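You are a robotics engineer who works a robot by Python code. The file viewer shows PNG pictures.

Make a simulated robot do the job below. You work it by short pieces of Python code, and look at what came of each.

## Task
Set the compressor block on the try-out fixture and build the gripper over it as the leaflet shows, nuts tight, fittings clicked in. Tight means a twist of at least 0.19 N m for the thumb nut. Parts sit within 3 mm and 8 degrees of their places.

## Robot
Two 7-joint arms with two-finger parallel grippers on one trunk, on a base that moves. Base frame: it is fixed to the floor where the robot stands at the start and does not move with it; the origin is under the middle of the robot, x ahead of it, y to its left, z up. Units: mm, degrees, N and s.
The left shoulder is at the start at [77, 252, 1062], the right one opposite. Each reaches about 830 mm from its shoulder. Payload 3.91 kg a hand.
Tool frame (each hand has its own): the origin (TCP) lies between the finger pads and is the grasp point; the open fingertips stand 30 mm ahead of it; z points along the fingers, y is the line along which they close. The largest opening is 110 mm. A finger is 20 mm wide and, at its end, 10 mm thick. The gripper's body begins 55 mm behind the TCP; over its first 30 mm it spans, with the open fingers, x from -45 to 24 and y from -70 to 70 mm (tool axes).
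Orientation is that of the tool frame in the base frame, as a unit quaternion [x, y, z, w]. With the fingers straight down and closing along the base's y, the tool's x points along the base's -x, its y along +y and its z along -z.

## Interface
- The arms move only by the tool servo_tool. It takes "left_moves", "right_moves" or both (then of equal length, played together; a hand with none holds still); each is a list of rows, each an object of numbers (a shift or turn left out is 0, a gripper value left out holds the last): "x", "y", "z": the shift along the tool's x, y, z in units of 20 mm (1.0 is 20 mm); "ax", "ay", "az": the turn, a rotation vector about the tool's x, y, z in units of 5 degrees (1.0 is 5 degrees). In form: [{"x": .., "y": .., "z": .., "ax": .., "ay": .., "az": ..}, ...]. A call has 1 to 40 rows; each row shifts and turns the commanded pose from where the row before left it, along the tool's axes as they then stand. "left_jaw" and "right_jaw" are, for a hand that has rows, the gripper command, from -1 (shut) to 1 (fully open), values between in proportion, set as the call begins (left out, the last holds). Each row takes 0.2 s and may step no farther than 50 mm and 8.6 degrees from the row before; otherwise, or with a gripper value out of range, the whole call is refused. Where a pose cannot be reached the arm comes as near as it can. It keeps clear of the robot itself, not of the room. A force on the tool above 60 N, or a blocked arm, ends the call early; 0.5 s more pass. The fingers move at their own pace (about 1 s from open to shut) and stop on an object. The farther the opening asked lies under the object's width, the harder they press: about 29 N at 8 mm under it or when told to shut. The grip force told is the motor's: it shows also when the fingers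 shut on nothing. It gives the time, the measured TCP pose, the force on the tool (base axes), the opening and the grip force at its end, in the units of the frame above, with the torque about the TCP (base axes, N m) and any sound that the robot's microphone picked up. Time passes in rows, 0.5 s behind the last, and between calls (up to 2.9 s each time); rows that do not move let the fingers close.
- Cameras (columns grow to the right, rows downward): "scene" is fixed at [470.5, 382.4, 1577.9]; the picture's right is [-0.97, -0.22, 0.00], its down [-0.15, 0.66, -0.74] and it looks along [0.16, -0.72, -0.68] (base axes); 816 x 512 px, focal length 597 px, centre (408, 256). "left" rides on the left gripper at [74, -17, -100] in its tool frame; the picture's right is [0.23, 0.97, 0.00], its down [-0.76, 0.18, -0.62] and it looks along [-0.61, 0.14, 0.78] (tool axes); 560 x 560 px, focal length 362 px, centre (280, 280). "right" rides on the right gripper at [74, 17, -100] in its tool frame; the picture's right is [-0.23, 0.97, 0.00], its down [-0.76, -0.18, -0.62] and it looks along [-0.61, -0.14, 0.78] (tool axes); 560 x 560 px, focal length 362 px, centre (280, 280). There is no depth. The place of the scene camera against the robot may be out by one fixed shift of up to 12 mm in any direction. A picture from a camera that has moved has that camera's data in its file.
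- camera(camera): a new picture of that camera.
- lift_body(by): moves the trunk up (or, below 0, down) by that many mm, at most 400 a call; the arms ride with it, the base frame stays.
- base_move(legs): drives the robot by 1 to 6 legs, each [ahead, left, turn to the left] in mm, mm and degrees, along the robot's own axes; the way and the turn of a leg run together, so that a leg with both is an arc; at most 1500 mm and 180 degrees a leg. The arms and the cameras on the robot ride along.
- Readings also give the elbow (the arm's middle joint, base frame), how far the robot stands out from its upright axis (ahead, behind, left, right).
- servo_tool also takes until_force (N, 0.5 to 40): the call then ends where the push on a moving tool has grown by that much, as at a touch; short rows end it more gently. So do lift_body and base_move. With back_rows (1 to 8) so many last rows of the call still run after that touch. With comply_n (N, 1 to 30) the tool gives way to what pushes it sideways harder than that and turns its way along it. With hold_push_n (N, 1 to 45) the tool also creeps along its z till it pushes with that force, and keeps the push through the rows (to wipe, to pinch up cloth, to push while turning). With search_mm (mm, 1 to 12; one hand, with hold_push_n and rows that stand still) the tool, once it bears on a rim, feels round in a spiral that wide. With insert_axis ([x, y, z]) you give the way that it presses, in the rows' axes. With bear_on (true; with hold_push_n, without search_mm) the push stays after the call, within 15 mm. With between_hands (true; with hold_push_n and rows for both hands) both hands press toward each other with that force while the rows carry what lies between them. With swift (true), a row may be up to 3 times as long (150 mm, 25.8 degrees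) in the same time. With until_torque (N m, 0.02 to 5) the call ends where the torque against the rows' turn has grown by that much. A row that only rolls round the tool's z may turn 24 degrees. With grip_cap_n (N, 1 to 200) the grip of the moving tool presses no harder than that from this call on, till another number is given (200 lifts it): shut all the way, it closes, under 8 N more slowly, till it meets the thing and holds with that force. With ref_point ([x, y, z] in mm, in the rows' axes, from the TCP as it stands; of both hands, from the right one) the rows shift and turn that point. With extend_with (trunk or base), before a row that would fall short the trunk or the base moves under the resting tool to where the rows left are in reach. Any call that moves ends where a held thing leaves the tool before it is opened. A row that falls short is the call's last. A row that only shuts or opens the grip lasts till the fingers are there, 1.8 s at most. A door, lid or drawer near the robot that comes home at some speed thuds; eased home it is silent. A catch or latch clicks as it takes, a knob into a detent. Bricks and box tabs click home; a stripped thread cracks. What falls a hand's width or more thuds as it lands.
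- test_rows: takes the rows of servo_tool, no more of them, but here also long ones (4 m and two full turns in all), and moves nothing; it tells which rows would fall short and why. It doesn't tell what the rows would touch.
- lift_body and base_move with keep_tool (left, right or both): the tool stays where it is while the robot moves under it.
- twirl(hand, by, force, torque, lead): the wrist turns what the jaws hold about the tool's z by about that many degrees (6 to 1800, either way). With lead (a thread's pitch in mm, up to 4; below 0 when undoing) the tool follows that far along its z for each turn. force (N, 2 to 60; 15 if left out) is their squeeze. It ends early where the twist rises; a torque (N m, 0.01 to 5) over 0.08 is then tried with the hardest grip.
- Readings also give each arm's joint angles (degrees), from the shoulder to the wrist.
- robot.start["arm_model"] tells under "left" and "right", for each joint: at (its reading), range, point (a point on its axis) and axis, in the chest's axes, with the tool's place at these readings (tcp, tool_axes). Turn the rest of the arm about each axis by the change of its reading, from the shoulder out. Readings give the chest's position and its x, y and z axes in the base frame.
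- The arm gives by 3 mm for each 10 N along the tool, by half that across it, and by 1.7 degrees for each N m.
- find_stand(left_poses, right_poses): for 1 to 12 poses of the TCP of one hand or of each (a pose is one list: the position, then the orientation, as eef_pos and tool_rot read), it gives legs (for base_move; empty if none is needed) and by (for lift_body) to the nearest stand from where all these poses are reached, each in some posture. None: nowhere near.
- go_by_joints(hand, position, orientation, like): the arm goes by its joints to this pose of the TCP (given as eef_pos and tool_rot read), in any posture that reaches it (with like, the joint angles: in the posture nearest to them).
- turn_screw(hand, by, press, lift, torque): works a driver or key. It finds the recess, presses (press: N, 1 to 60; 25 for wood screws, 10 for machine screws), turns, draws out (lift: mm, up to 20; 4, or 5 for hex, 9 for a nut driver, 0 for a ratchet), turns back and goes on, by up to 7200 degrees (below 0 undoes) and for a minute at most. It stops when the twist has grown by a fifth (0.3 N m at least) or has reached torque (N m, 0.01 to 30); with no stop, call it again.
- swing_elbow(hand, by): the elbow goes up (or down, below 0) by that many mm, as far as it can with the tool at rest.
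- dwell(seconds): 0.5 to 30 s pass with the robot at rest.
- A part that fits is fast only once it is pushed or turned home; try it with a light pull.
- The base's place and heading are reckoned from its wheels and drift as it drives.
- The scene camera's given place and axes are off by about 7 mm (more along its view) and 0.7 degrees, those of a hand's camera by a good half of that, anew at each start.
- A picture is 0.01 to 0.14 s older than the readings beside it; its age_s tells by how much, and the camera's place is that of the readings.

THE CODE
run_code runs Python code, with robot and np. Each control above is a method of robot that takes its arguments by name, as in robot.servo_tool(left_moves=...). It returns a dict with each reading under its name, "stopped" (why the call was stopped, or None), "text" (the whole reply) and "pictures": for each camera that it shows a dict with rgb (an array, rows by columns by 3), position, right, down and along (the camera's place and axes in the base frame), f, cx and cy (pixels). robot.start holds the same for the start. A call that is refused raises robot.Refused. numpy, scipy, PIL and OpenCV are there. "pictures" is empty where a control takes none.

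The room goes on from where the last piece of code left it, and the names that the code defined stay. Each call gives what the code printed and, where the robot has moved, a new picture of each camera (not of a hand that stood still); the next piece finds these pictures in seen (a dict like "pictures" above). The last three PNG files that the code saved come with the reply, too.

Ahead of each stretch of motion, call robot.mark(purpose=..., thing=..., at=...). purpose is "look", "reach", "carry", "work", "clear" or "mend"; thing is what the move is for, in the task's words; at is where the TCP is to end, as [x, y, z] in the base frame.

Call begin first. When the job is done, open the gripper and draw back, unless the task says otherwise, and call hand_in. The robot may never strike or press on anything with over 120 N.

Request:
begin()

```text
The code runs in /workdir/runs/start0.
t: 0.0
left_eef_pos: [456.3, 182.9, 1011.1]
left_tool_rot: [0.0, 1.0, -0.001, -0.001]
left_contact_force: [-0.1, 0.0, 0.0]
left_ft_torque: [0.0, -0.03, 0.0]
left_width: 110.0
left_grip_force: 0.0
left_joint angles: [124.6, 40.5, -67.8, 111.6, -79.0, 111.2, -106.5]
left_elbow: [346.7, 446.6, 1083.7]
right_eef_pos: [278.2, -437.9, 1030.7]
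right_tool_rot: [0.0, 1.0, -0.001, -0.001]
right_contact_force: [-0.3, -0.3, -0.3]
right_ft_torque: [-0.01, 0.03, 0.0]
right_width: 110.1
right_grip_force: 0.1
right_joint angles: [95.2, 106.0, -33.4, 131.8, -63.5, 106.9, -146.5]
right_elbow: [23.7, -576.1, 1121.1]
trunk travel left (down, up): [-325.0, 189.0]
robot x, y, heading: [1.2, -2.7, -0.0]
stands out: [502.0, 311.0, 520.0, 651.0]
chest position: [59.9, -0.3, 1072.1]
chest axes: [[0.8457, 0.0, -0.5337], [0.0, 1.0, 0.0], [0.5337, 0.0, 0.8457]]
at 0 s; pictures: scene, right, left
```

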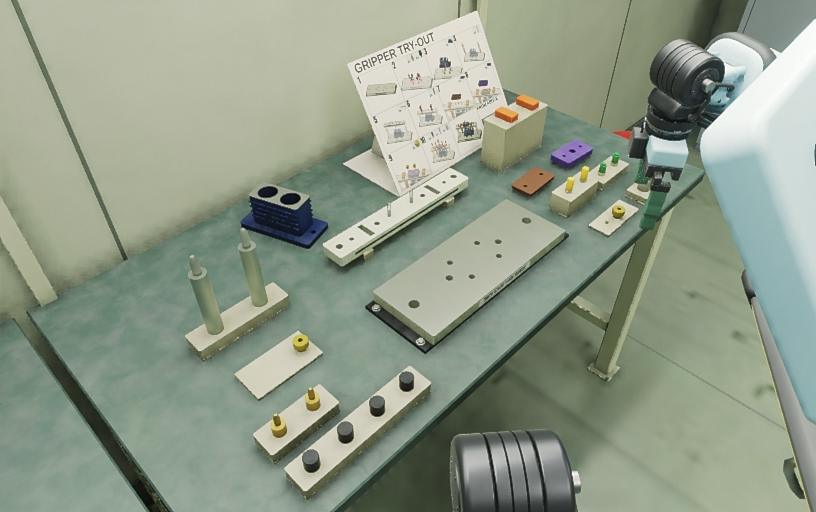

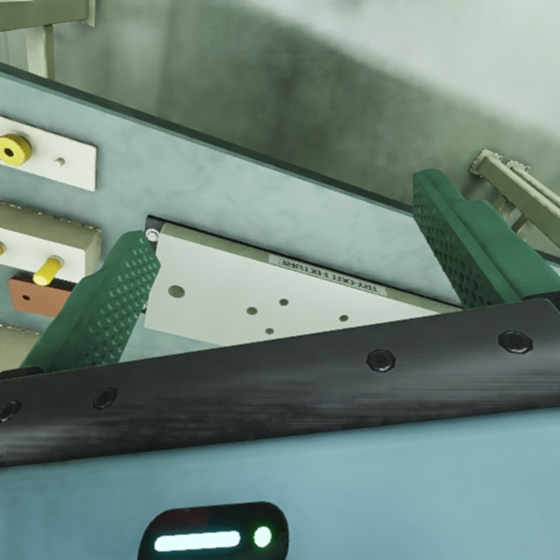

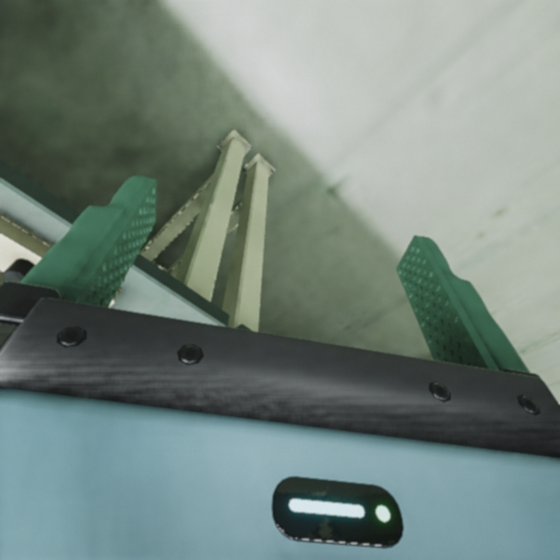

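```python
import numpy as np, cv2, os, json
from PIL import Image
print(os.getcwd())
S=robot.start
print(S.keys())
print(S['text'])
for k,p in S['pictures'].items():
    print(k,{a:(b if a!='rgb' else b.shape) for a,b in p.items()})
print(json.dumps(S['arm_model'],default=str))
def crop(p,box,sc,name):
    im=Image.fromarray(p['rgb'] if isinstance(p,dict) else p).crop(box)
    im=im.resize((int(im.width*sc),int(im.height*sc)),Image.BICUBIC); im.save(name)
sc=S['pictures']['scene']
crop(sc,(335,5,535,205),6,'a.png')
crop(sc,(470,80,700,250),5,'b.png')
crop(sc,(170,160,480,512),3.5,'c.png')
```

```text
/workdir/runs/start0
dict_keys(['stopped', 'text', 't', 'left_eef_pos', 'left_tool_rot', 'left_contact_force', 'left_ft_torque', 'left_width', 'left_grip_force', 'left_joint angles', 'left_elbow', 'right_eef_pos', 'right_tool_rot', 'right_contact_force', 'right_ft_torque', 'right_width', 'right_grip_force', 'right_joint angles', 'right_elbow', 'trunk travel left (down, up)', 'robot x, y, heading', 'stands out', 'chest position', 'chest axes', 'pictures', 'arm_model'])
t: 0.0
left_eef_pos: [456.3, 182.9, 1011.1]
left_tool_rot: [0.0, 1.0, -0.001, -0.001]
left_contact_force: [-0.1, 0.0, 0.0]
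left_ft_torque: [0.0, -0.03, 0.0]
left_width: 110.0
left_grip_force: 0.0
left_joint angles: [124.6, 40.5, -67.8, 111.6, -79.0, 111.2, -106.5]
left_elbow: [346.7, 446.6, 1083.7]
right_eef_pos: [278.2, -437.9, 1030.7]
right_tool_rot: [0.0, 1.0, -0.001, -0.001]
right_contact_force: [-0.3, -0.3, -0.3]
right_ft_torque: [-0.01, 0.03, 0.0]
right_width: 110.1
right_grip_force: 0.1
right_joint angles: [95.2, 106.0, -33.4, 131.8, -63.5, 106.9, -146.5]
right_elbow: [23.7, -576.1, 1121.1]
trunk travel left (down, up): [-325.0, 189.0]
robot x, y, heading: [1.2, -2.7, -0.0]
stands out: [502.0, 311.0, 520.0, 651.0]
chest position: [59.9, -0.3, 1072.1]
chest axes: [[0.8457, 0.0, -0.5337], [0.0, 1.0, 0.0], [0.5337, 0.0, 0.8457]]
scene {'position': array([ 470.5,  382.4, 1577.9]), 'right': array([-0.9747, -0.2235,  0.    ]), 'down': array([-0.1512,  0.6591, -0.7367]), 'along': array([ 0.1647, -0.718 , -0.6762]), 'f': 597.0, 'cx': 408.0, 'cy': 256.0, 'age_s': 0.098, 'rgb': (512, 816, 3)}
right {'position': array([ 204.7, -420.5, 1131.7]), 'right': array([ 2.266e-01,  9.740e-01, -5.000e-04]), 'down': array([ 0.7615, -0.1769,  0.6236]), 'along': array([ 0.6072, -0.1417, -0.7818]), 'f': 361.7, 'cx': 280.0, 'cy': 280.0, 'age_s': 0.108, 'rgb': (560, 560, 3)}
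left {'position': array([ 383.4,  165.9, 1112.5]), 'right': array([-0.2292,  0.9734, -0.0019]), 'down': array([0.761 , 0.1804, 0.6232]), 'along': array([ 0.607 ,  0.1413, -0.7821]), 'f': 361.7, 'cx': 280.0, 'cy': 280.0, 'age_s': 0.117, 'rgb': (560, 560, 3)}
{"left": {"at": [124.58, 40.52, -67.78, 111.63, -79.05, 111.24, -106.46], "range": [[-66.0, 170.0], [-23.0, 147.0], [-147.0, 147.0], [2.0, 144.0], [-164.0, 164.0], [-115.0, 115.0], [-172.0, 172.0]], "point": [[20.0, 182.0, 0.0], [20.0, 252.0, 0.0], [82.5, 316.9, 43.1], [236.7, 447.1, 163.2], [260.2, 369.6, 226.4], [266.5, 182.9, 320.0], [295.8, 182.9, 273.5]], "axis": [[0.0, -1.0, 0.0], [-0.5676, 0.0, 0.8233], [-0.6258, -0.6498, -0.4315], [0.7278, -0.2875, -0.6226], [-0.0301, 0.8936, -0.4478], [0.8109, 0.2837, 0.5118], [-0.5338, 0.0004, 0.8456]], "slides": [false, false, false, false, false, false, false], "tcp": [367.9, 182.9, 159.3], "tool_axes": [[-0.8456, -0.0004, -0.5338], [-0.0001, 1.0, -0.0005], [0.5338, -0.0004, -0.8456]]}, "right": {"at": [95.15, 105.98, -33.39, 131.81, -63.46, 106.91, -146.52], "range": [[-66.0, 170.0], [-23.0, 147.0], [-147.0, 147.0], [2.0, 144.0], [-164.0, 164.0], [-115.0, 115.0], [-172.0, 172.0]], "point": [[20.0, -182.0, 0.0], [20.0, -252.0, 0.0], [-7.4, -348.0, -2.5], [-57.7, -576.5, 18.1], [-3.7, -549.1, 101.2], [104.9, -438.8, 241.5], [134.2, -438.8, 195.0]], "axis": [[0.0, -1.0, 0.0], [0.0898, 0.0, -0.996], [-0.2741, -0.9614, -0.0247], [-0.8489, 0.2298, 0.476], [0.5196, 0.528, 0.6717], [-0.4661, 0.8341, -0.2951], [0.5339, -0.0007, -0.8455]], "slides": [false, false, false, false, false, false, false], "tcp": [206.3, -438.9, 80.9], "tool_axes": [[-0.8455, 0.0001, -0.5339], [0.0004, 1.0, -0.0006], [0.5339, -0.0007, -0.8455]]}}
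at 0 s; pictures: a.png, b.png, c.png
```

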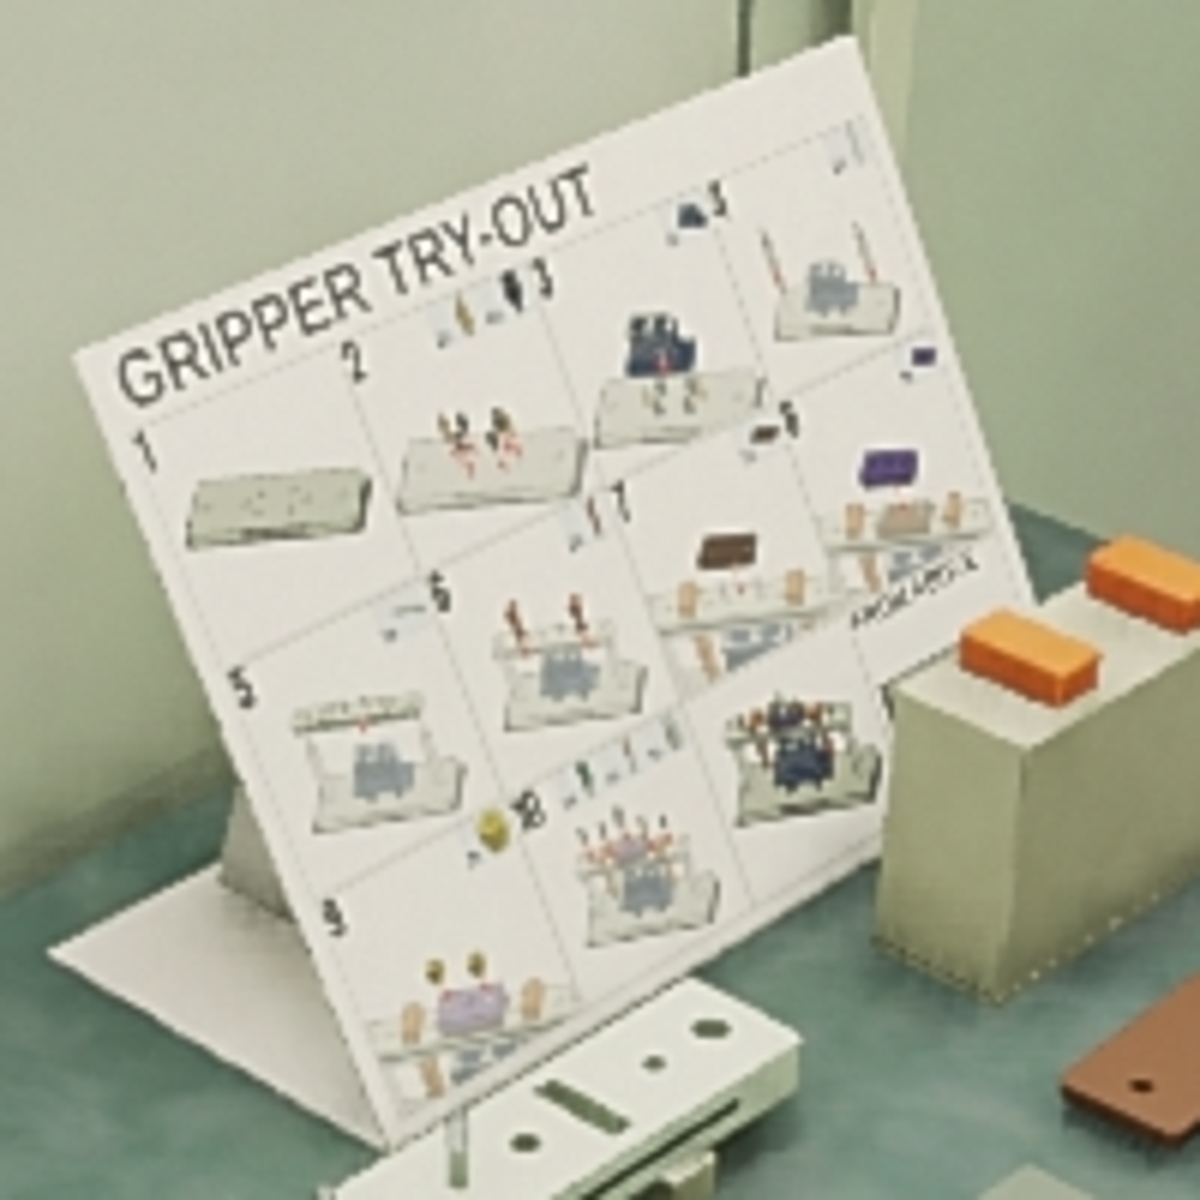

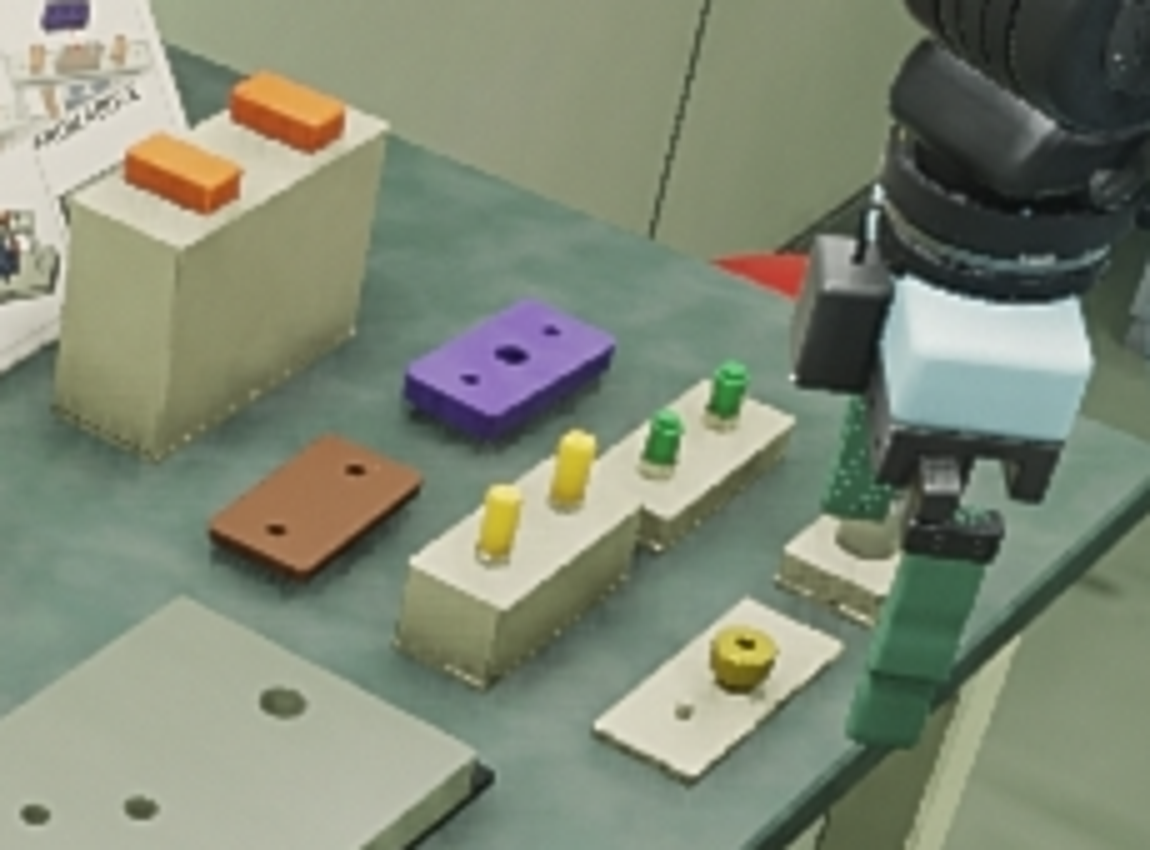

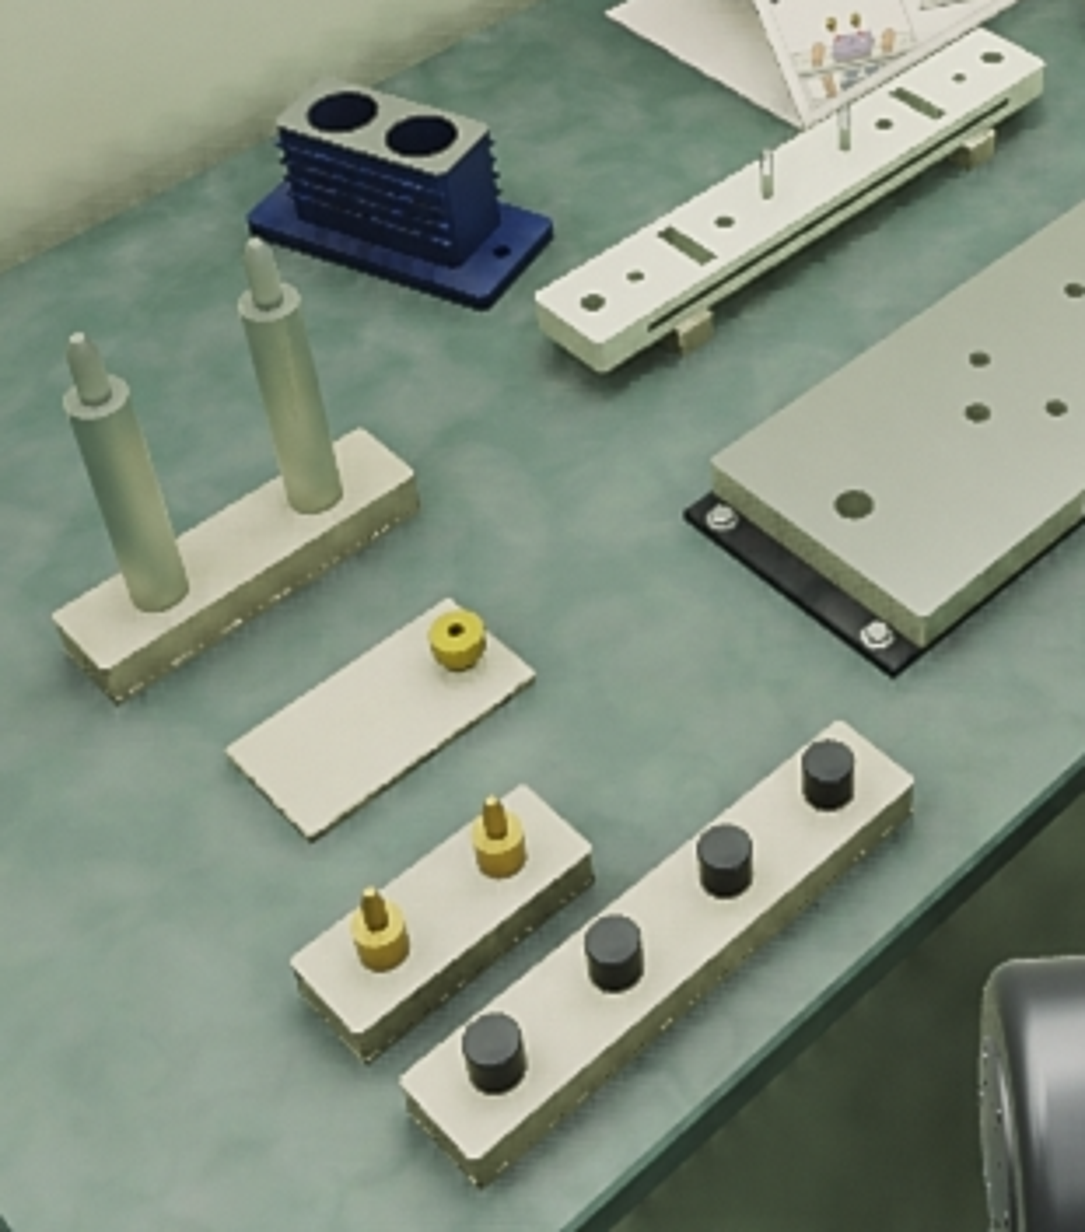

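```python
from scipy.spatial.transform import Rotation as Rot
np.set_printoptions(precision=2,suppress=True,linewidth=160)
def ray(p,u,v):
    d=np.array(p['along'])+np.array(p['right'])*(u-p['cx'])/p['f']+np.array(p['down'])*(v-p['cy'])/p['f']
    return np.array(p['position'],float),d/np.linalg.norm(d)
def onz(p,u,v,z):
    o,d=ray(p,u,v); return o+d*(z-o[2])/d[2]
def proj(p,X):
    X=np.array(X,float)-p['position']; z=X@np.array(p['along'])
    return np.stack([p['cx']+p['f']*(X@np.array(p['right']))/z,p['cy']+p['f']*(X@np.array(p['down']))/z],-1)
def tri(*obs):
    A=np.zeros((3,3));b=np.zeros(3);rs=[]
    for p,u,v in obs:
        o,d=ray(p,u,v);M=np.eye(3)-np.outer(d,d);A+=M;b+=M@o;rs.append((o,M))
    X=np.linalg.solve(A,b)
    return X,[float(np.linalg.norm(M@(X-o))) for o,M in rs]
r0=S['pictures']['right'];l0=S['pictures']['left']
for a,b in [((526.5,220.5),(176.5,291)),((498.5,241.5),(252,311)),((499,255),(284,302)),((477,243),(270,331)),((472,276.5),(344,318)),((607,222),(60,161))]:
    print(tri((sc,*a),(r0,*b)))
crop(r0,(0,80,480,380),2.5,'a.png')
crop(sc,(350,180,590,360),5,'b.png')
```

```text
(array([ 447.06, -602.69,  802.57]), [1.6877283984282798, 1.687728398428249])
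(array([ 496.1 , -522.95,  804.54]), [2.503315417096141, 2.5033154170963496])
(array([ 490.28, -481.46,  805.65]), [1.7489195322157016, 1.7489195322158564])
(array([ 536.81, -510.25,  803.49]), [2.4748068103557213, 2.4748068103557213])
(array([ 532.97, -413.49,  804.96]), [2.873195776849198, 2.8731957768491876])
(array([ 281.18, -658.2 ,  783.58]), [0.9129577200179602, 0.9129577200177957])
at 0 s; pictures: a.png, b.png
```

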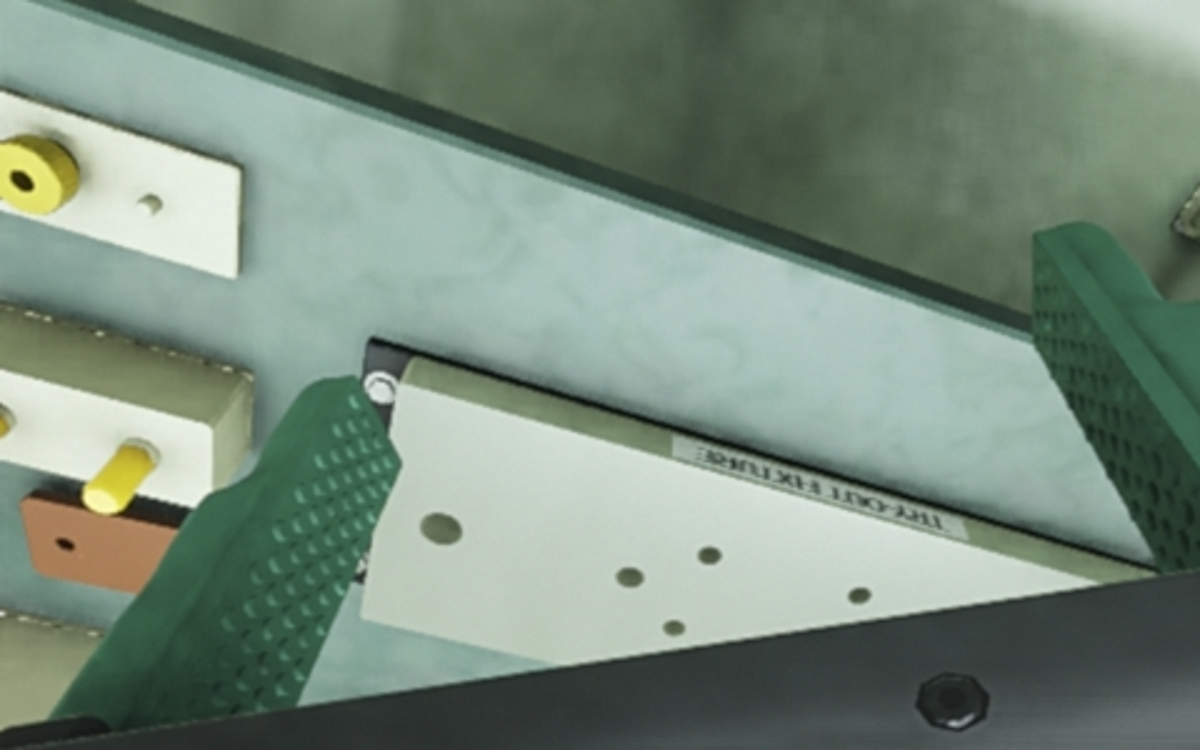

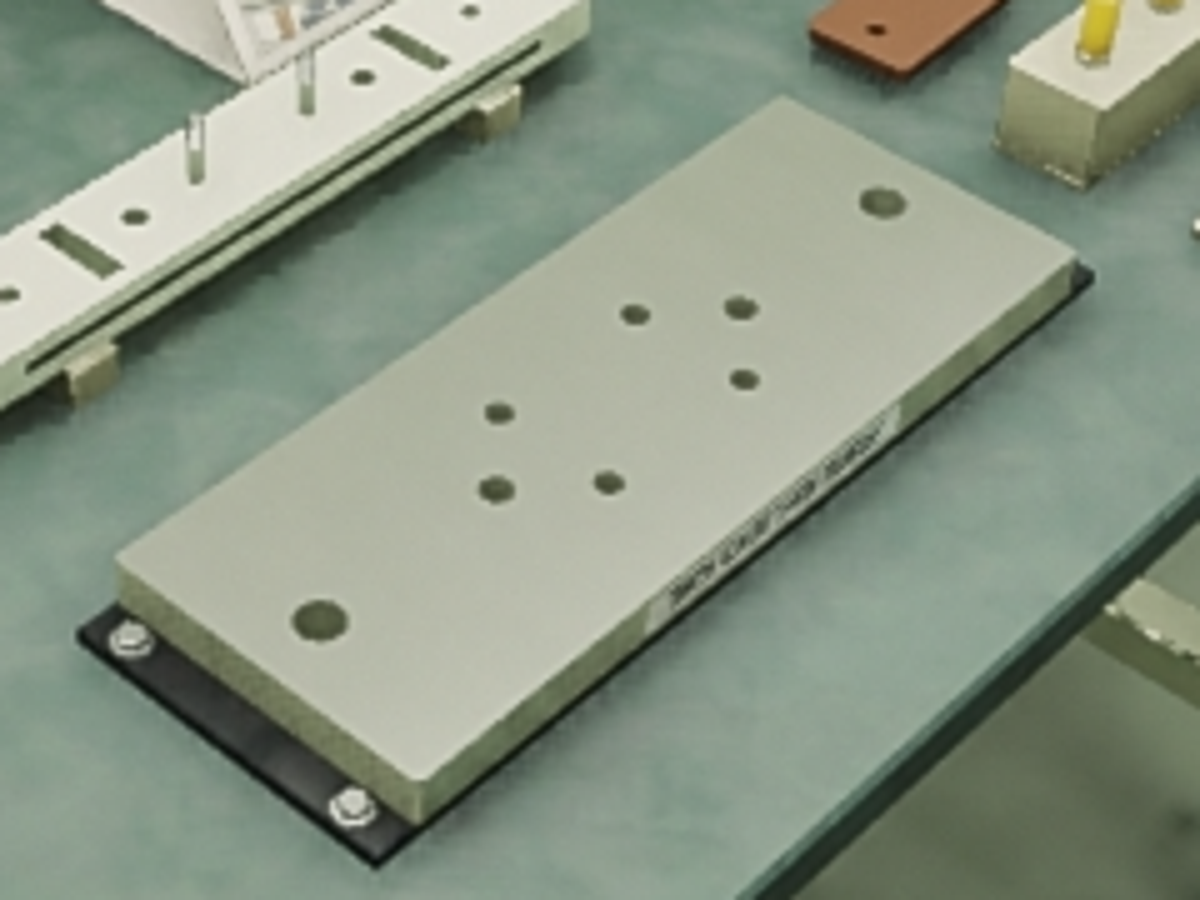

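```python
def ortho(p,c,ex,ey,w,h,s,z=None):
    # c centre (3), ex image right, ey image down, w,h mm, s px/mm
    W,H=int(w*s),int(h*s)
    uu,vv=np.meshgrid((np.arange(W)+.5-W/2)/s,(np.arange(H)+.5-H/2)/s)
    X=np.array(c,float)+uu[...,None]*np.array(ex,float)+vv[...,None]*np.array(ey,float)
    q=proj(p,X).astype(np.float32)
    return cv2.remap(p['rgb'],q[...,0]-0.5,q[...,1]-0.5,cv2.INTER_CUBIC)
o=ortho(sc,(580,-420,782),(0,-1,0),(-1,0,0),1300,1000,1)
o=o.copy()
for x in range(100,1100,100):
    v=int(500-(x-580)); cv2.line(o,(0,v),(1300,v),(255,0,0),1); cv2.putText(o,str(x),(2,v),0,0.5,(255,255,0))
for y in range(-1000,300,100):
    u=int(650-(y+420)); cv2.line(o,(u,0),(u,1000),(255,0,0),1); cv2.putText(o,str(y),(u,12),0,0.5,(255,255,0))
Image.fromarray(o).save('a.png')
pics=[robot.camera(camera='scene')['pictures']['scene'] for i in range(8)]
avg=np.mean([p['rgb'].astype(float) for p in pics],0)
print(np.abs(pics[0]['rgb'].astype(float)-pics[1]['rgb']).mean())
scA=dict(sc);scA['rgb']=avg.round().astype(np.uint8)
src=np.float32([[347.3,64.3],[477.3,11],[527,135],[400,196.5]])
H=cv2.getPerspectiveTransform(src-0.5,np.float32([[20,20],[1220,20],[1220,1100],[20,1100]]))
Image.fromarray(cv2.warpPerspective(scA['rgb'],H,(1240,1120),flags=cv2.INTER_LANCZOS4)).save('b.png')
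for n,(u,v) in dict(edge1=(335,512),edge2=(705,172),far1=(28,312),far2=(505,91),lf1=(400,196.5),lf2=(343,163)).items(): print(n,onz(sc,u,v,780))
```

```text
0.8010628893484477
edge1 [646.67  54.23 780.  ]
edge2 [  53.91 -902.4   780.  ]
far1 [1295.83 -167.78  780.  ]
far2 [  551.74 -1198.71   780.  ]
lf1 [ 725.75 -651.01  780.  ]
lf2 [ 888.86 -749.34  780.  ]
at 0 s; pictures: a.png, b.png
```

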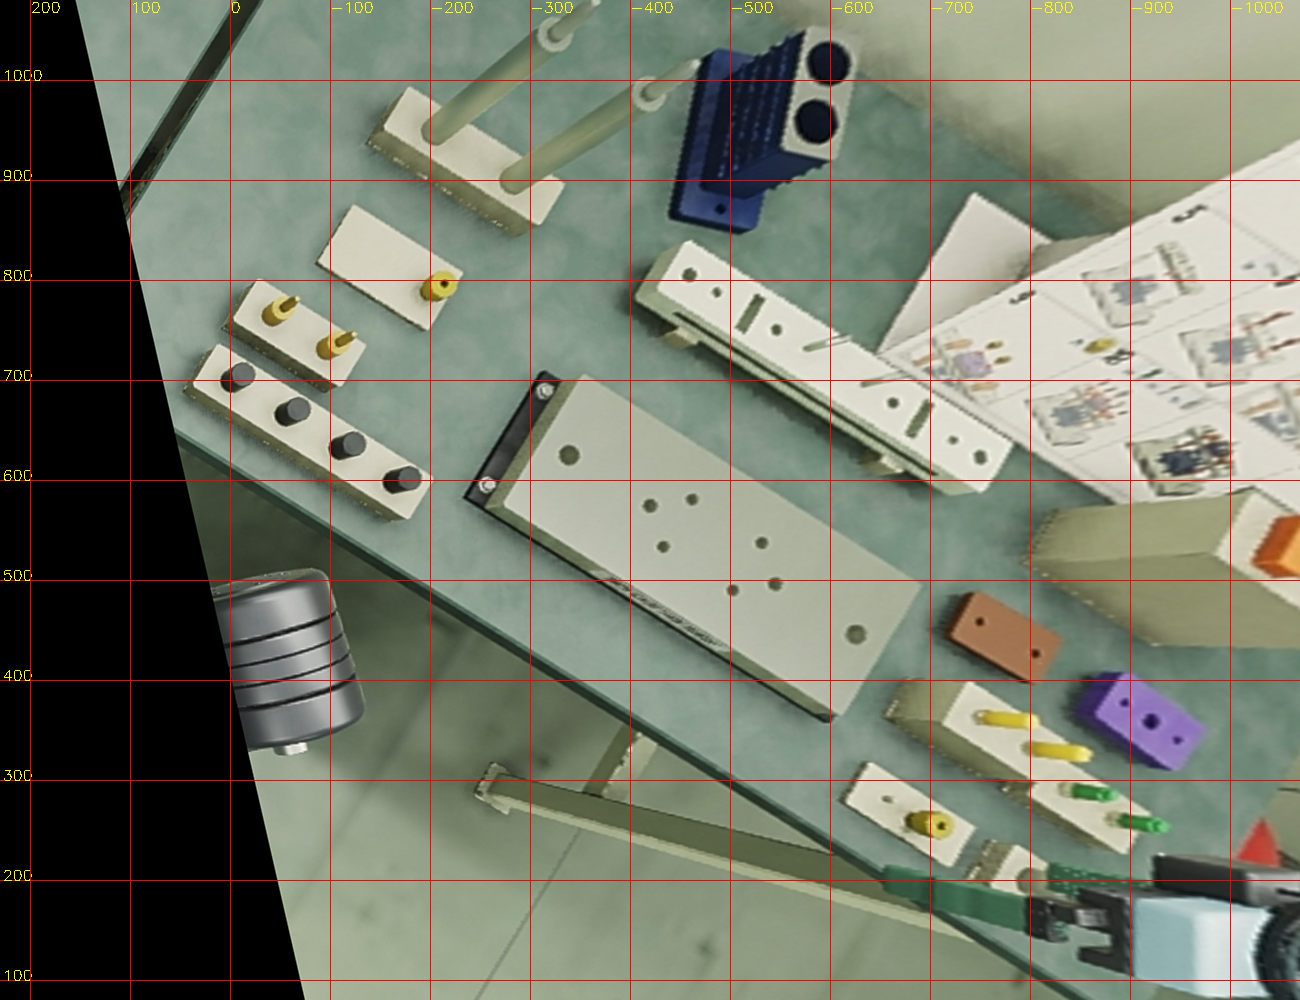

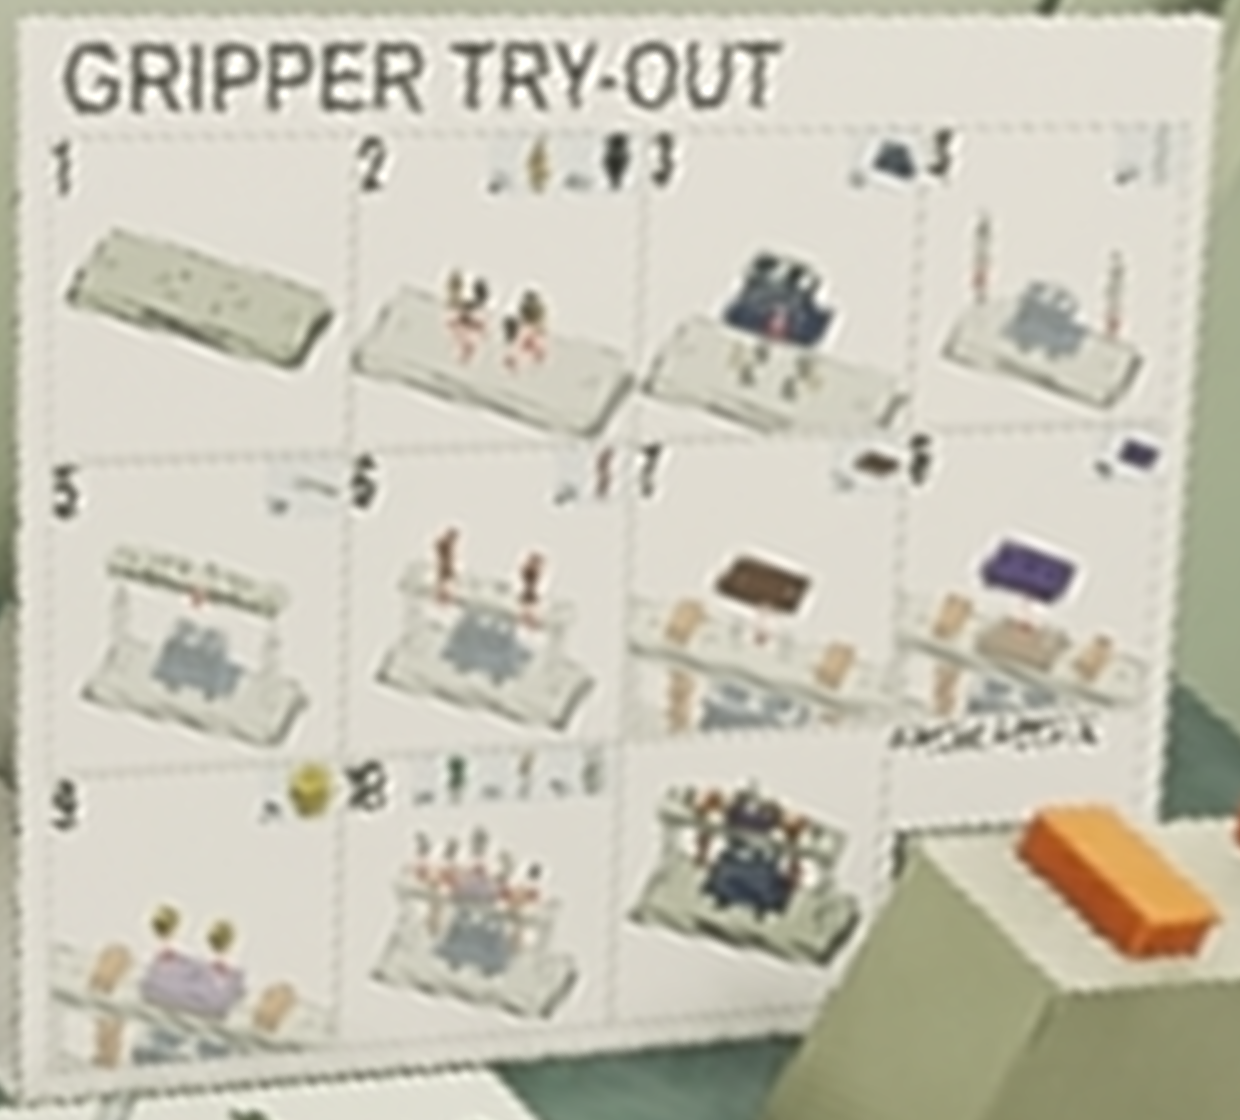

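```python
hL=onz(sc,414,304.2,804);hR=onz(sc,526.6,220.5,804)
F0=(hL+hR)/2; e2=(hL-hR)/np.linalg.norm(hL-hR); e1=np.cross(e2,[0,0,1])
print(F0,e1,e2,np.linalg.norm(hL-hR),np.degrees(np.arctan2(e1[1],e1[0])))
def T(X): X=np.array(X,float)-F0; return np.array([X@e1,X@e2,X[2]+F0[2]])
def B(a,l,z): X=F0+a*e1+l*e2; X[2]=z; return X
items=dict(btn1=(311,457,822),btn2=(345.5,428,822),btn3=(377,402,822),btn4=(406.5,378,822),pin1=(278.5,424,822),pin2=(312.5,397,822),nutL=(300.6,340,800),
 post1=(215,329,802),post2=(259.5,301,802),blk1=(268,192,870),blk2=(290.5,198.6,870),beamL=(339.3,246.3,815),beamR=(453.4,176.6,815),
 jaw1=(506.5,112,905),jaw2=(527.5,100,905),gask=(533,181,790),mani=(572.3,151,800),y1=(569,192,822),y2=(583.5,180,822),g1=(602,173,805),g2=(615,164,805),nutR=(618.7,209,800),sil=(643,190,800),
 h1=(449.8,262.4,804),h2=(449.4,277.8,804),h3=(471.8,276.5,804),h4=(477,243,804),h5=(498,241.6,804),h6=(498.8,256,804),e1=(335,512,780),e2=(705,172,780),lf=(400,196.5,780))
for n,(u,v,z) in items.items(): print(n,T(onz(sc,u,v,z)))
print('robot',T([0,0,0]))
print('legs',T(onz(sc,603,373,0)),T(onz(r0,490,160,0)),T(onz(l0,235,140,0)),T(onz(l0,262,163,0)))
hd=np.degrees(np.arctan2(e1[1],e1[0]))
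def Rdown(yaw):  # yaw relative to bench heading; 0: tool x toward the robot
    return Rot.from_euler('z',hd+yaw,degrees=True)*Rot.from_quat([0,1,0,0])
def pose(a,l,z,yaw): return list(B(a,l,z))+list(Rdown(yaw).as_quat())
print(robot.find_stand(left_poses=[pose(0,0,830,0),pose(-100,470,830,0),pose(220,440,900,0),pose(360,220,860,25),pose(0,160,950,0),pose(0,-160,950,0)],right_poses=[pose(0,0,960,0),pose(-100,-450,820,0),pose(150,-560,900,0),pose(180,0,810,90)])['text'])
```

```text
[ 533.35 -458.92  804.  ] [ 0.85 -0.53  0.  ] [0.53 0.85 0.  ] 329.3172070003021 -32.0008326736383
btn1 [-111.11  479.23  822.  ]
btn2 [-110.56  416.64  822.  ]
btn3 [-110.62  355.47  822.  ]
btn4 [-111.15  294.34  822.  ]
pin1 [-37.66 480.21 822.  ]
pin2 [-36.23 417.37 822.  ]
nutL [ 79.77 353.77 800.  ]
post1 [200.23 442.42 802.  ]
post2 [201.03 351.57 802.  ]
blk1 [374.93 197.31 870.  ]
blk2 [325.79 178.88 870.  ]
beamL [200.79 165.46 815.  ]
beamR [ 199.89 -162.91  815.  ]
jaw1 [ 200.75 -337.07  905.  ]
jaw2 [ 200.87 -416.15  905.  ]
gask [  83.87 -304.76  790.  ]
mani [  83.26 -458.5   800.  ]
y1 [ -17.7 -286.   822. ]
y2 [ -15.33 -345.32  822.  ]
g1 [ -19.02 -421.2   805.  ]
g2 [ -20.84 -473.97  805.  ]
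nutR [-111.8  -337.19  800.  ]
sil [-114.35 -434.81  800.  ]
h1 [ 27.42  39.96 804.  ]
h2 [  0.15  71.38 804.  ]
h3 [-26.87  39.62 804.  ]
h4 [ 26.88 -39.2  804.  ]
h5 [  0.3 -71.6 804. ]
h6 [-27.09 -39.71 804.  ]
e1 [-175.84  495.23  780.  ]
e2 [-171.57 -630.16  780.  ]
lf [264.95 -60.94 780.  ]
robot [-695.5   106.55    0.  ]
legs [-123.64 -585.87    0.  ] [-119.91  621.42    0.  ] [-115.26  601.12   -0.  ] [-121.91  706.62    0.  ]
legs: None
by: None
at 0 s; pictures: scene
```

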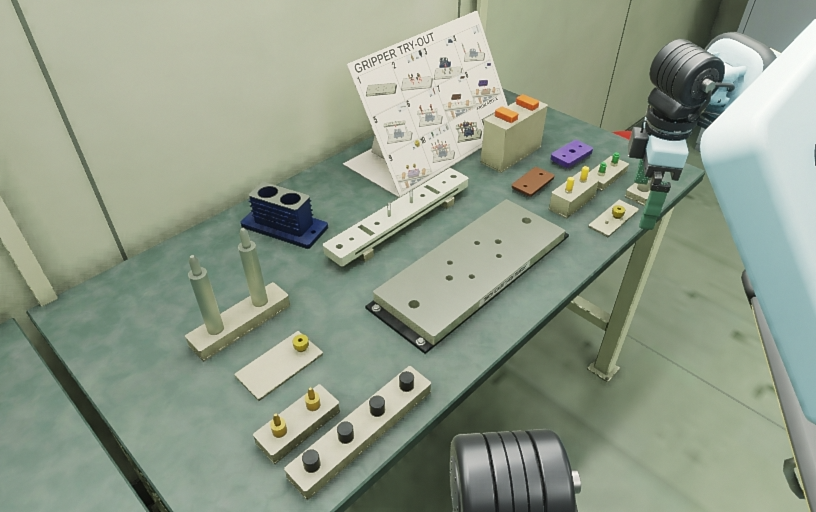

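```python
def fs(L=None,R=None):
    kw={}
    if L: kw['left_poses']=[pose(*p) for p in L]
    if R: kw['right_poses']=[pose(*p) for p in R]
    r=robot.find_stand(**kw); 
    s=r['text'].replace('\n',' | ')
    if r.get('legs'):
        x,y,h=1.2,-2.7,0
        for a,l,t in r['legs']:
            x+=a*np.cos(np.radians(h))-l*np.sin(np.radians(h));y+=a*np.sin(np.radians(h))+l*np.cos(np.radians(h));h+=t
        s+=' -> %s %s'%(T([x,y,0]),h-hd)
    print(s)
fs([(0,0,830,0),(-110,480,830,0),(200,440,900,0),(0,160,950,0)],[(0,0,960,0),(-110,-450,820,0),(200,-420,900,0)])
fs([(360,190,860,25)])
fs([(360,190,860,25),(0,0,860,-90)])
fs([(360,190,860,25),(0,0,860,90)])
fs([(0,0,830,0),(-110,480,830,0),(200,440,900,0),(0,160,950,0),(360,190,860,25)],[(0,0,960,0),(-110,-450,820,0),(200,-420,900,0)])
fs([(0,-165,950,0),(200,350,900,0)],[(0,0,960,0)])
fs([(200,0,810,90),(0,0,950,90)])
fs([(200,0,810,-90),(0,0,950,-90)])
```

```text
legs: [[300.0, -225.0, 0.0], [0.0, 0.0, -30.0]] | by: 100.0 -> [-319.41   73.06    0.  ] 2.0008326736382998
legs: [[300.0, -450.0, 0.0], [0.0, 0.0, -30.0]] | by: 0.0 -> [-200.17 -117.75    0.  ] 2.0008326736382998
legs: [[375.0, -375.0, 0.0], [0.0, 0.0, -30.0]] | by: 100.0 -> [-176.31  -14.4     0.  ] 2.0008326736382998
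legs: [[375.0, -375.0, 0.0], [0.0, 0.0, -30.0]] | by: 100.0 -> [-176.31  -14.4     0.  ] 2.0008326736382998
legs: [[300.0, -300.0, 0.0], [0.0, 0.0, -30.0]] | by: 100.0 -> [-279.66    9.46    0.  ] 2.0008326736382998
legs: [[225.0, -300.0, 0.0], [0.0, 0.0, -30.0]] | by: 0.0 -> [-343.27  -30.29    0.  ] 2.0008326736382998
legs: [[225.0, -450.0, 0.0], [0.0, 0.0, -15.0]] | by: 0.0 -> [-263.78 -157.49    0.  ] 17.0008326736383
legs: [[225.0, -450.0, 0.0], [0.0, 0.0, -15.0]] | by: 0.0 -> [-263.78 -157.49    0.  ] 17.0008326736383
at 0 s; pictures: scene
```

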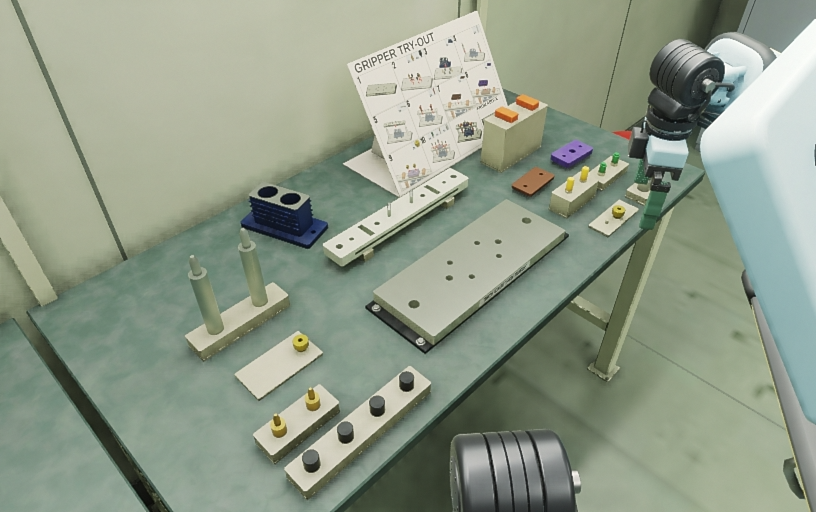

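```python
for u,v in [(702,145),(720,205),(745,268),(742,275),(760,330),(785,410),(808,490),(790,470),(770,70),(815,20)]:
    o,d=ray(sc,u,v); print((u,v),[o+d*(y-o[1])/d[1] for y in (150,80,0,-100)])
crop(scA,(616,0,816,512),2.2,'a.png')
AM=S['arm_model']
def fk(h,q,full=False):
    m=AM[h];R=np.eye(3);t=np.zeros(3);pts=[]
    for i in range(7):
        p=np.array(m['point'][i]);a=np.array(m['axis'][i]);a=a/np.linalg.norm(a)
        pts.append(R@p+t)
        Ri=Rot.from_rotvec(a*np.radians(q[i]-m['at'][i])).as_matrix()
        t=t+R@(p-Ri@p);R=R@Ri
    P=R@np.array(m['tcp'])+t;Rt=R@np.array(m['tool_axes']).T
    return (P,Rt,pts) if full else (P,Rt)
C0=np.array(S['chest position']);CA=np.array(S['chest axes']).T
for h in ('left','right'):
    P,Rt=fk(h,AM[h]['at']);print(C0+CA@P,Rot.from_matrix(CA@Rt).as_quat())
from scipy.optimize import least_squares
def ik(h,P,Rm,q0,C,A,mid=0.02):
    Pc=A.T@(P-C);Rc=A.T@Rm;rg=np.array(AM[h]['range'])
    def f(q):
        p,r=fk(h,q);return np.r_[p-Pc,Rot.from_matrix(Rc.T@r).as_rotvec()*300,mid*(q-q0)]
    s=least_squares(f,np.clip(q0,rg[:,0]+3,rg[:,1]-3),bounds=(rg[:,0]+2,rg[:,1]-2))
    e=f(s.x);return s.x,np.linalg.norm(e[:6])
def chest_at(a,l,dz=0,dx=0):
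    Rz=Rot.from_euler('z',hd,degrees=True).as_matrix()
    return B(a,l,0)+Rz@(C0-[1.2,-2.7,0]+[dx,0,dz]),Rz@CA
for st in (-330,-380):
  C,A=chest_at(st,0)
  print('stand',st)
  for h,ps in dict(left=[(-110,480,830,0),(-110,294,830,0),(0,0,830,0),(27,-40,830,0),(0,-72,830,0),(350,188,850,21),(0,0,900,-90),(0,0,900,90),(200,440,900,0),(0,-165,920,0),(0,-165,920,-45),(200,0,810,-90),(0,0,980,-90),(0,0,1020,0)],right=[(200,-416,900,0),(200,-416,900,90),(0,100,1100,0),(0,100,1100,90),(0,0,1020,0),(0,0,1020,90),(0,140,1020,45),(-110,-435,820,0),(200,0,810,90)]).items():
    for p in ps:
        q,e=ik(h,B(*p[:3]),Rdown(p[3]).as_matrix(),np.array(AM[h]['at']),C,A)
        print(h,p,q.round(0),round(e,1))
```

```text
(702, 145) [array([ 400.29,  150.  , 1446.07]), array([ 379.14,   80.  , 1406.37]), array([ 354.97,    0.  , 1360.99]), array([ 324.76, -100.  , 1304.26])]
(720, 205) [array([ 383.97,  150.  , 1417.96]), array([ 357.91,   80.  , 1369.79]), array([ 328.13,    0.  , 1314.73]), array([ 290.89, -100.  , 1245.91])]
(745, 268) [array([ 361.83,  150.  , 1384.63]), array([ 329.09,   80.  , 1326.42]), array([ 291.68,    0.  , 1259.89]), array([ 244.92, -100.  , 1176.73])]
(742, 275) [array([ 361.54,  150.  , 1380.11]), array([ 328.72,   80.  , 1320.53]), array([ 291.21,   -0.  , 1252.45]), array([ 244.33, -100.  , 1167.34])]
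(760, 330) [array([ 340.78,  150.  , 1345.67]), array([ 301.7 ,   80.  , 1275.72]), array([ 257.05,    0.  , 1195.78]), array([ 201.23, -100.  , 1095.85])]
(785, 410) [array([ 305.31,  150.  , 1285.77]), array([ 255.56,   80.  , 1197.78]), array([ 198.69,    0.  , 1097.22]), array([ 127.62, -100.  ,  971.51])]
(808, 490) [array([ 261.66,  150.  , 1209.91]), array([ 198.76,   80.  , 1099.07]), array([126.87,   0.  , 972.4 ]), array([  37.  , -100.  ,  814.05])]
(790, 470) [array([ 279.6 ,  150.  , 1228.13]), array([ 222.11,   80.  , 1122.77]), array([ 156.39,    0.  , 1002.37]), array([  74.25, -100.  ,  851.87])]
(770, 70) [array([ 387.27,  150.  , 1479.86]), array([ 362.2 ,   80.  , 1450.34]), array([ 333.55,    0.  , 1416.59]), array([ 297.74, -100.  , 1374.4 ])]
(815, 20) [array([ 380.08,  150.  , 1498.79]), array([ 352.84,   80.  , 1474.96]), array([ 321.71,   -0.  , 1447.73]), array([ 282.81, -100.  , 1413.69])]
[ 456.05  182.6  1010.47] [-0.  1. -0.  0.]
[ 277.54 -439.2  1030.41] [ 0.  1. -0.  0.]
stand -330
left (-110, 480, 830, 0) [ 115.  122.  -96.  141.  -97.   80. -161.] 0.0
left (-110, 294, 830, 0) [ 108.   81.  -90.  142.  -93.   86. -119.] 94.1
left (0, 0, 830, 0) [ 106.   13.  -84.  122. -102.  100.  -72.] 0.0
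left (27, -40, 830, 0) [ 108.    7.  -85.  112. -102.   98.  -76.] 0.0
left (0, -72, 830, 0) [ 108.    0.  -86.  110. -102.   98.  -72.] 0.0
left (350, 188, 850, 21) [ 117.   17.  -82.   48.  -98.   92. -128.] 0.0
left (0, 0, 900, -90) [ 116.   12.  -79.  123.  -90.  101. -160.] 0.0
left (0, 0, 900, 90) [115.  12. -79. 123. -91. 102.  20.] 0.0
left (200, 440, 900, 0) [ 114.   65.  -74.   91.  -93.   99. -155.] 0.0
left (0, -165, 920, 0) [121. -16. -81.  91. -91.  99. -74.] 0.0
left (0, -165, 920, -45) [ 121.  -16.  -81.   91.  -91.   99. -118.] 0.0
left (200, 0, 810, -90) [ 138.    7. -121.  100.  -90.   59. -170.] 83.2
left (0, 0, 980, -90) [ 122.    9.  -69.  119.  -80.  108. -159.] 0.0
left (0, 0, 1020, 0) [132.  11. -71. 116. -72. 104. -71.] 0.0
right (200, -416, 900, 0) [ 101.   61.  -55.   93. -100.  106. -152.] 0.0
right (200, -416, 900, 90) [ 159.   48. -145.  128. -112.   62. -170.] 213.2
right (0, 100, 1100, 0) [142.  -6. -68.  92. -68. 108. -75.] 0.0
right (0, 100, 1100, 90) [ 138.   -8.  -63.   92.  -72.  113. -163.] 0.0
right (0, 0, 1020, 0) [-28. 145.  90. 130. -61.  78. -86.] 90.7
right (0, 0, 1020, 90) [ -31.  145.   94.  132.  -64.   80. -170.] 92.4
right (0, 140, 1020, 45) [ -30.  145.   90.  131.  -64.   67. -130.] 210.2
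right (-110, -435, 820, 0) [  78.  118.  -73.  142.  -94.   61. -152.] 21.7
right (200, 0, 810, 90) [ 138.    7. -121.  100.  -90.   58. -170.] 83.3
stand -380
left (-110, 480, 830, 0) [ 114.  112.  -92.  135.  -95.   80. -156.] 0.0
left (-110, 294, 830, 0) [ 106.   77.  -84.  142.  -95.   88. -115.] 53.9
left (0, 0, 830, 0) [ 108.   14.  -84.  114. -102.   98.  -81.] 0.0
left (27, -40, 830, 0) [ 109.    7.  -84.  103. -102.   97.  -85.] 0.0
left (0, -72, 830, 0) [ 109.    2.  -85.  102. -102.   97.  -81.] 0.0
left (350, 188, 850, 21) [ 120.   -1.  -85.   11.  -96.   87. -148.] 13.0
left (0, 0, 900, -90) [ 116.   13.  -79.  114.  -91.  101. -170.] 0.0
left (0, 0, 900, 90) [115.  13. -78. 114. -92. 103.  10.] 0.0
left (200, 440, 900, 0) [ 117.   56.  -76.   77.  -95.   98. -160.] 0.0
left (0, -165, 920, 0) [122. -15. -81.  83. -92.  99. -83.] 0.0
left (0, -165, 920, -45) [ 122.  -15.  -81.   83.  -92.   99. -128.] 0.0
left (200, 0, 810, -90) [ 140.    4. -126.   95.  -90.   53. -170.] 110.4
left (0, 0, 980, -90) [ 122.   11.  -70.  111.  -83.  108. -169.] 0.0
left (0, 0, 1020, 0) [130.  12. -72. 108. -76. 106. -80.] 0.0
right (200, -416, 900, 0) [ 106.   53.  -59.   79. -103.  105. -158.] 0.0
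right (200, -416, 900, 90) [ 157.   46. -145.  120. -115.   57. -170.] 226.1
right (0, 100, 1100, 0) [140.  -6. -67.  84. -74. 111. -83.] 0.0
right (0, 100, 1100, 90) [ 137.   -7.  -65.   86.  -76.  113. -170.] 9.2
right (0, 0, 1020, 0) [-32. 145.  90. 124. -65.  81. -91.] 93.1
right (0, 0, 1020, 90) [ 124.   10.  -65.  109.  -79.  113. -168.] 0.0
right (0, 140, 1020, 45) [ -33.  145.   90.  126.  -67.   69. -134.] 211.7
right (-110, -435, 820, 0) [  80.  110.  -68.  141.  -96.   68. -145.] 0.0
right (200, 0, 810, 90) [ 140.    4. -127.   96.  -90.   52. -170.] 110.4
at 0 s; pictures: a.png
```

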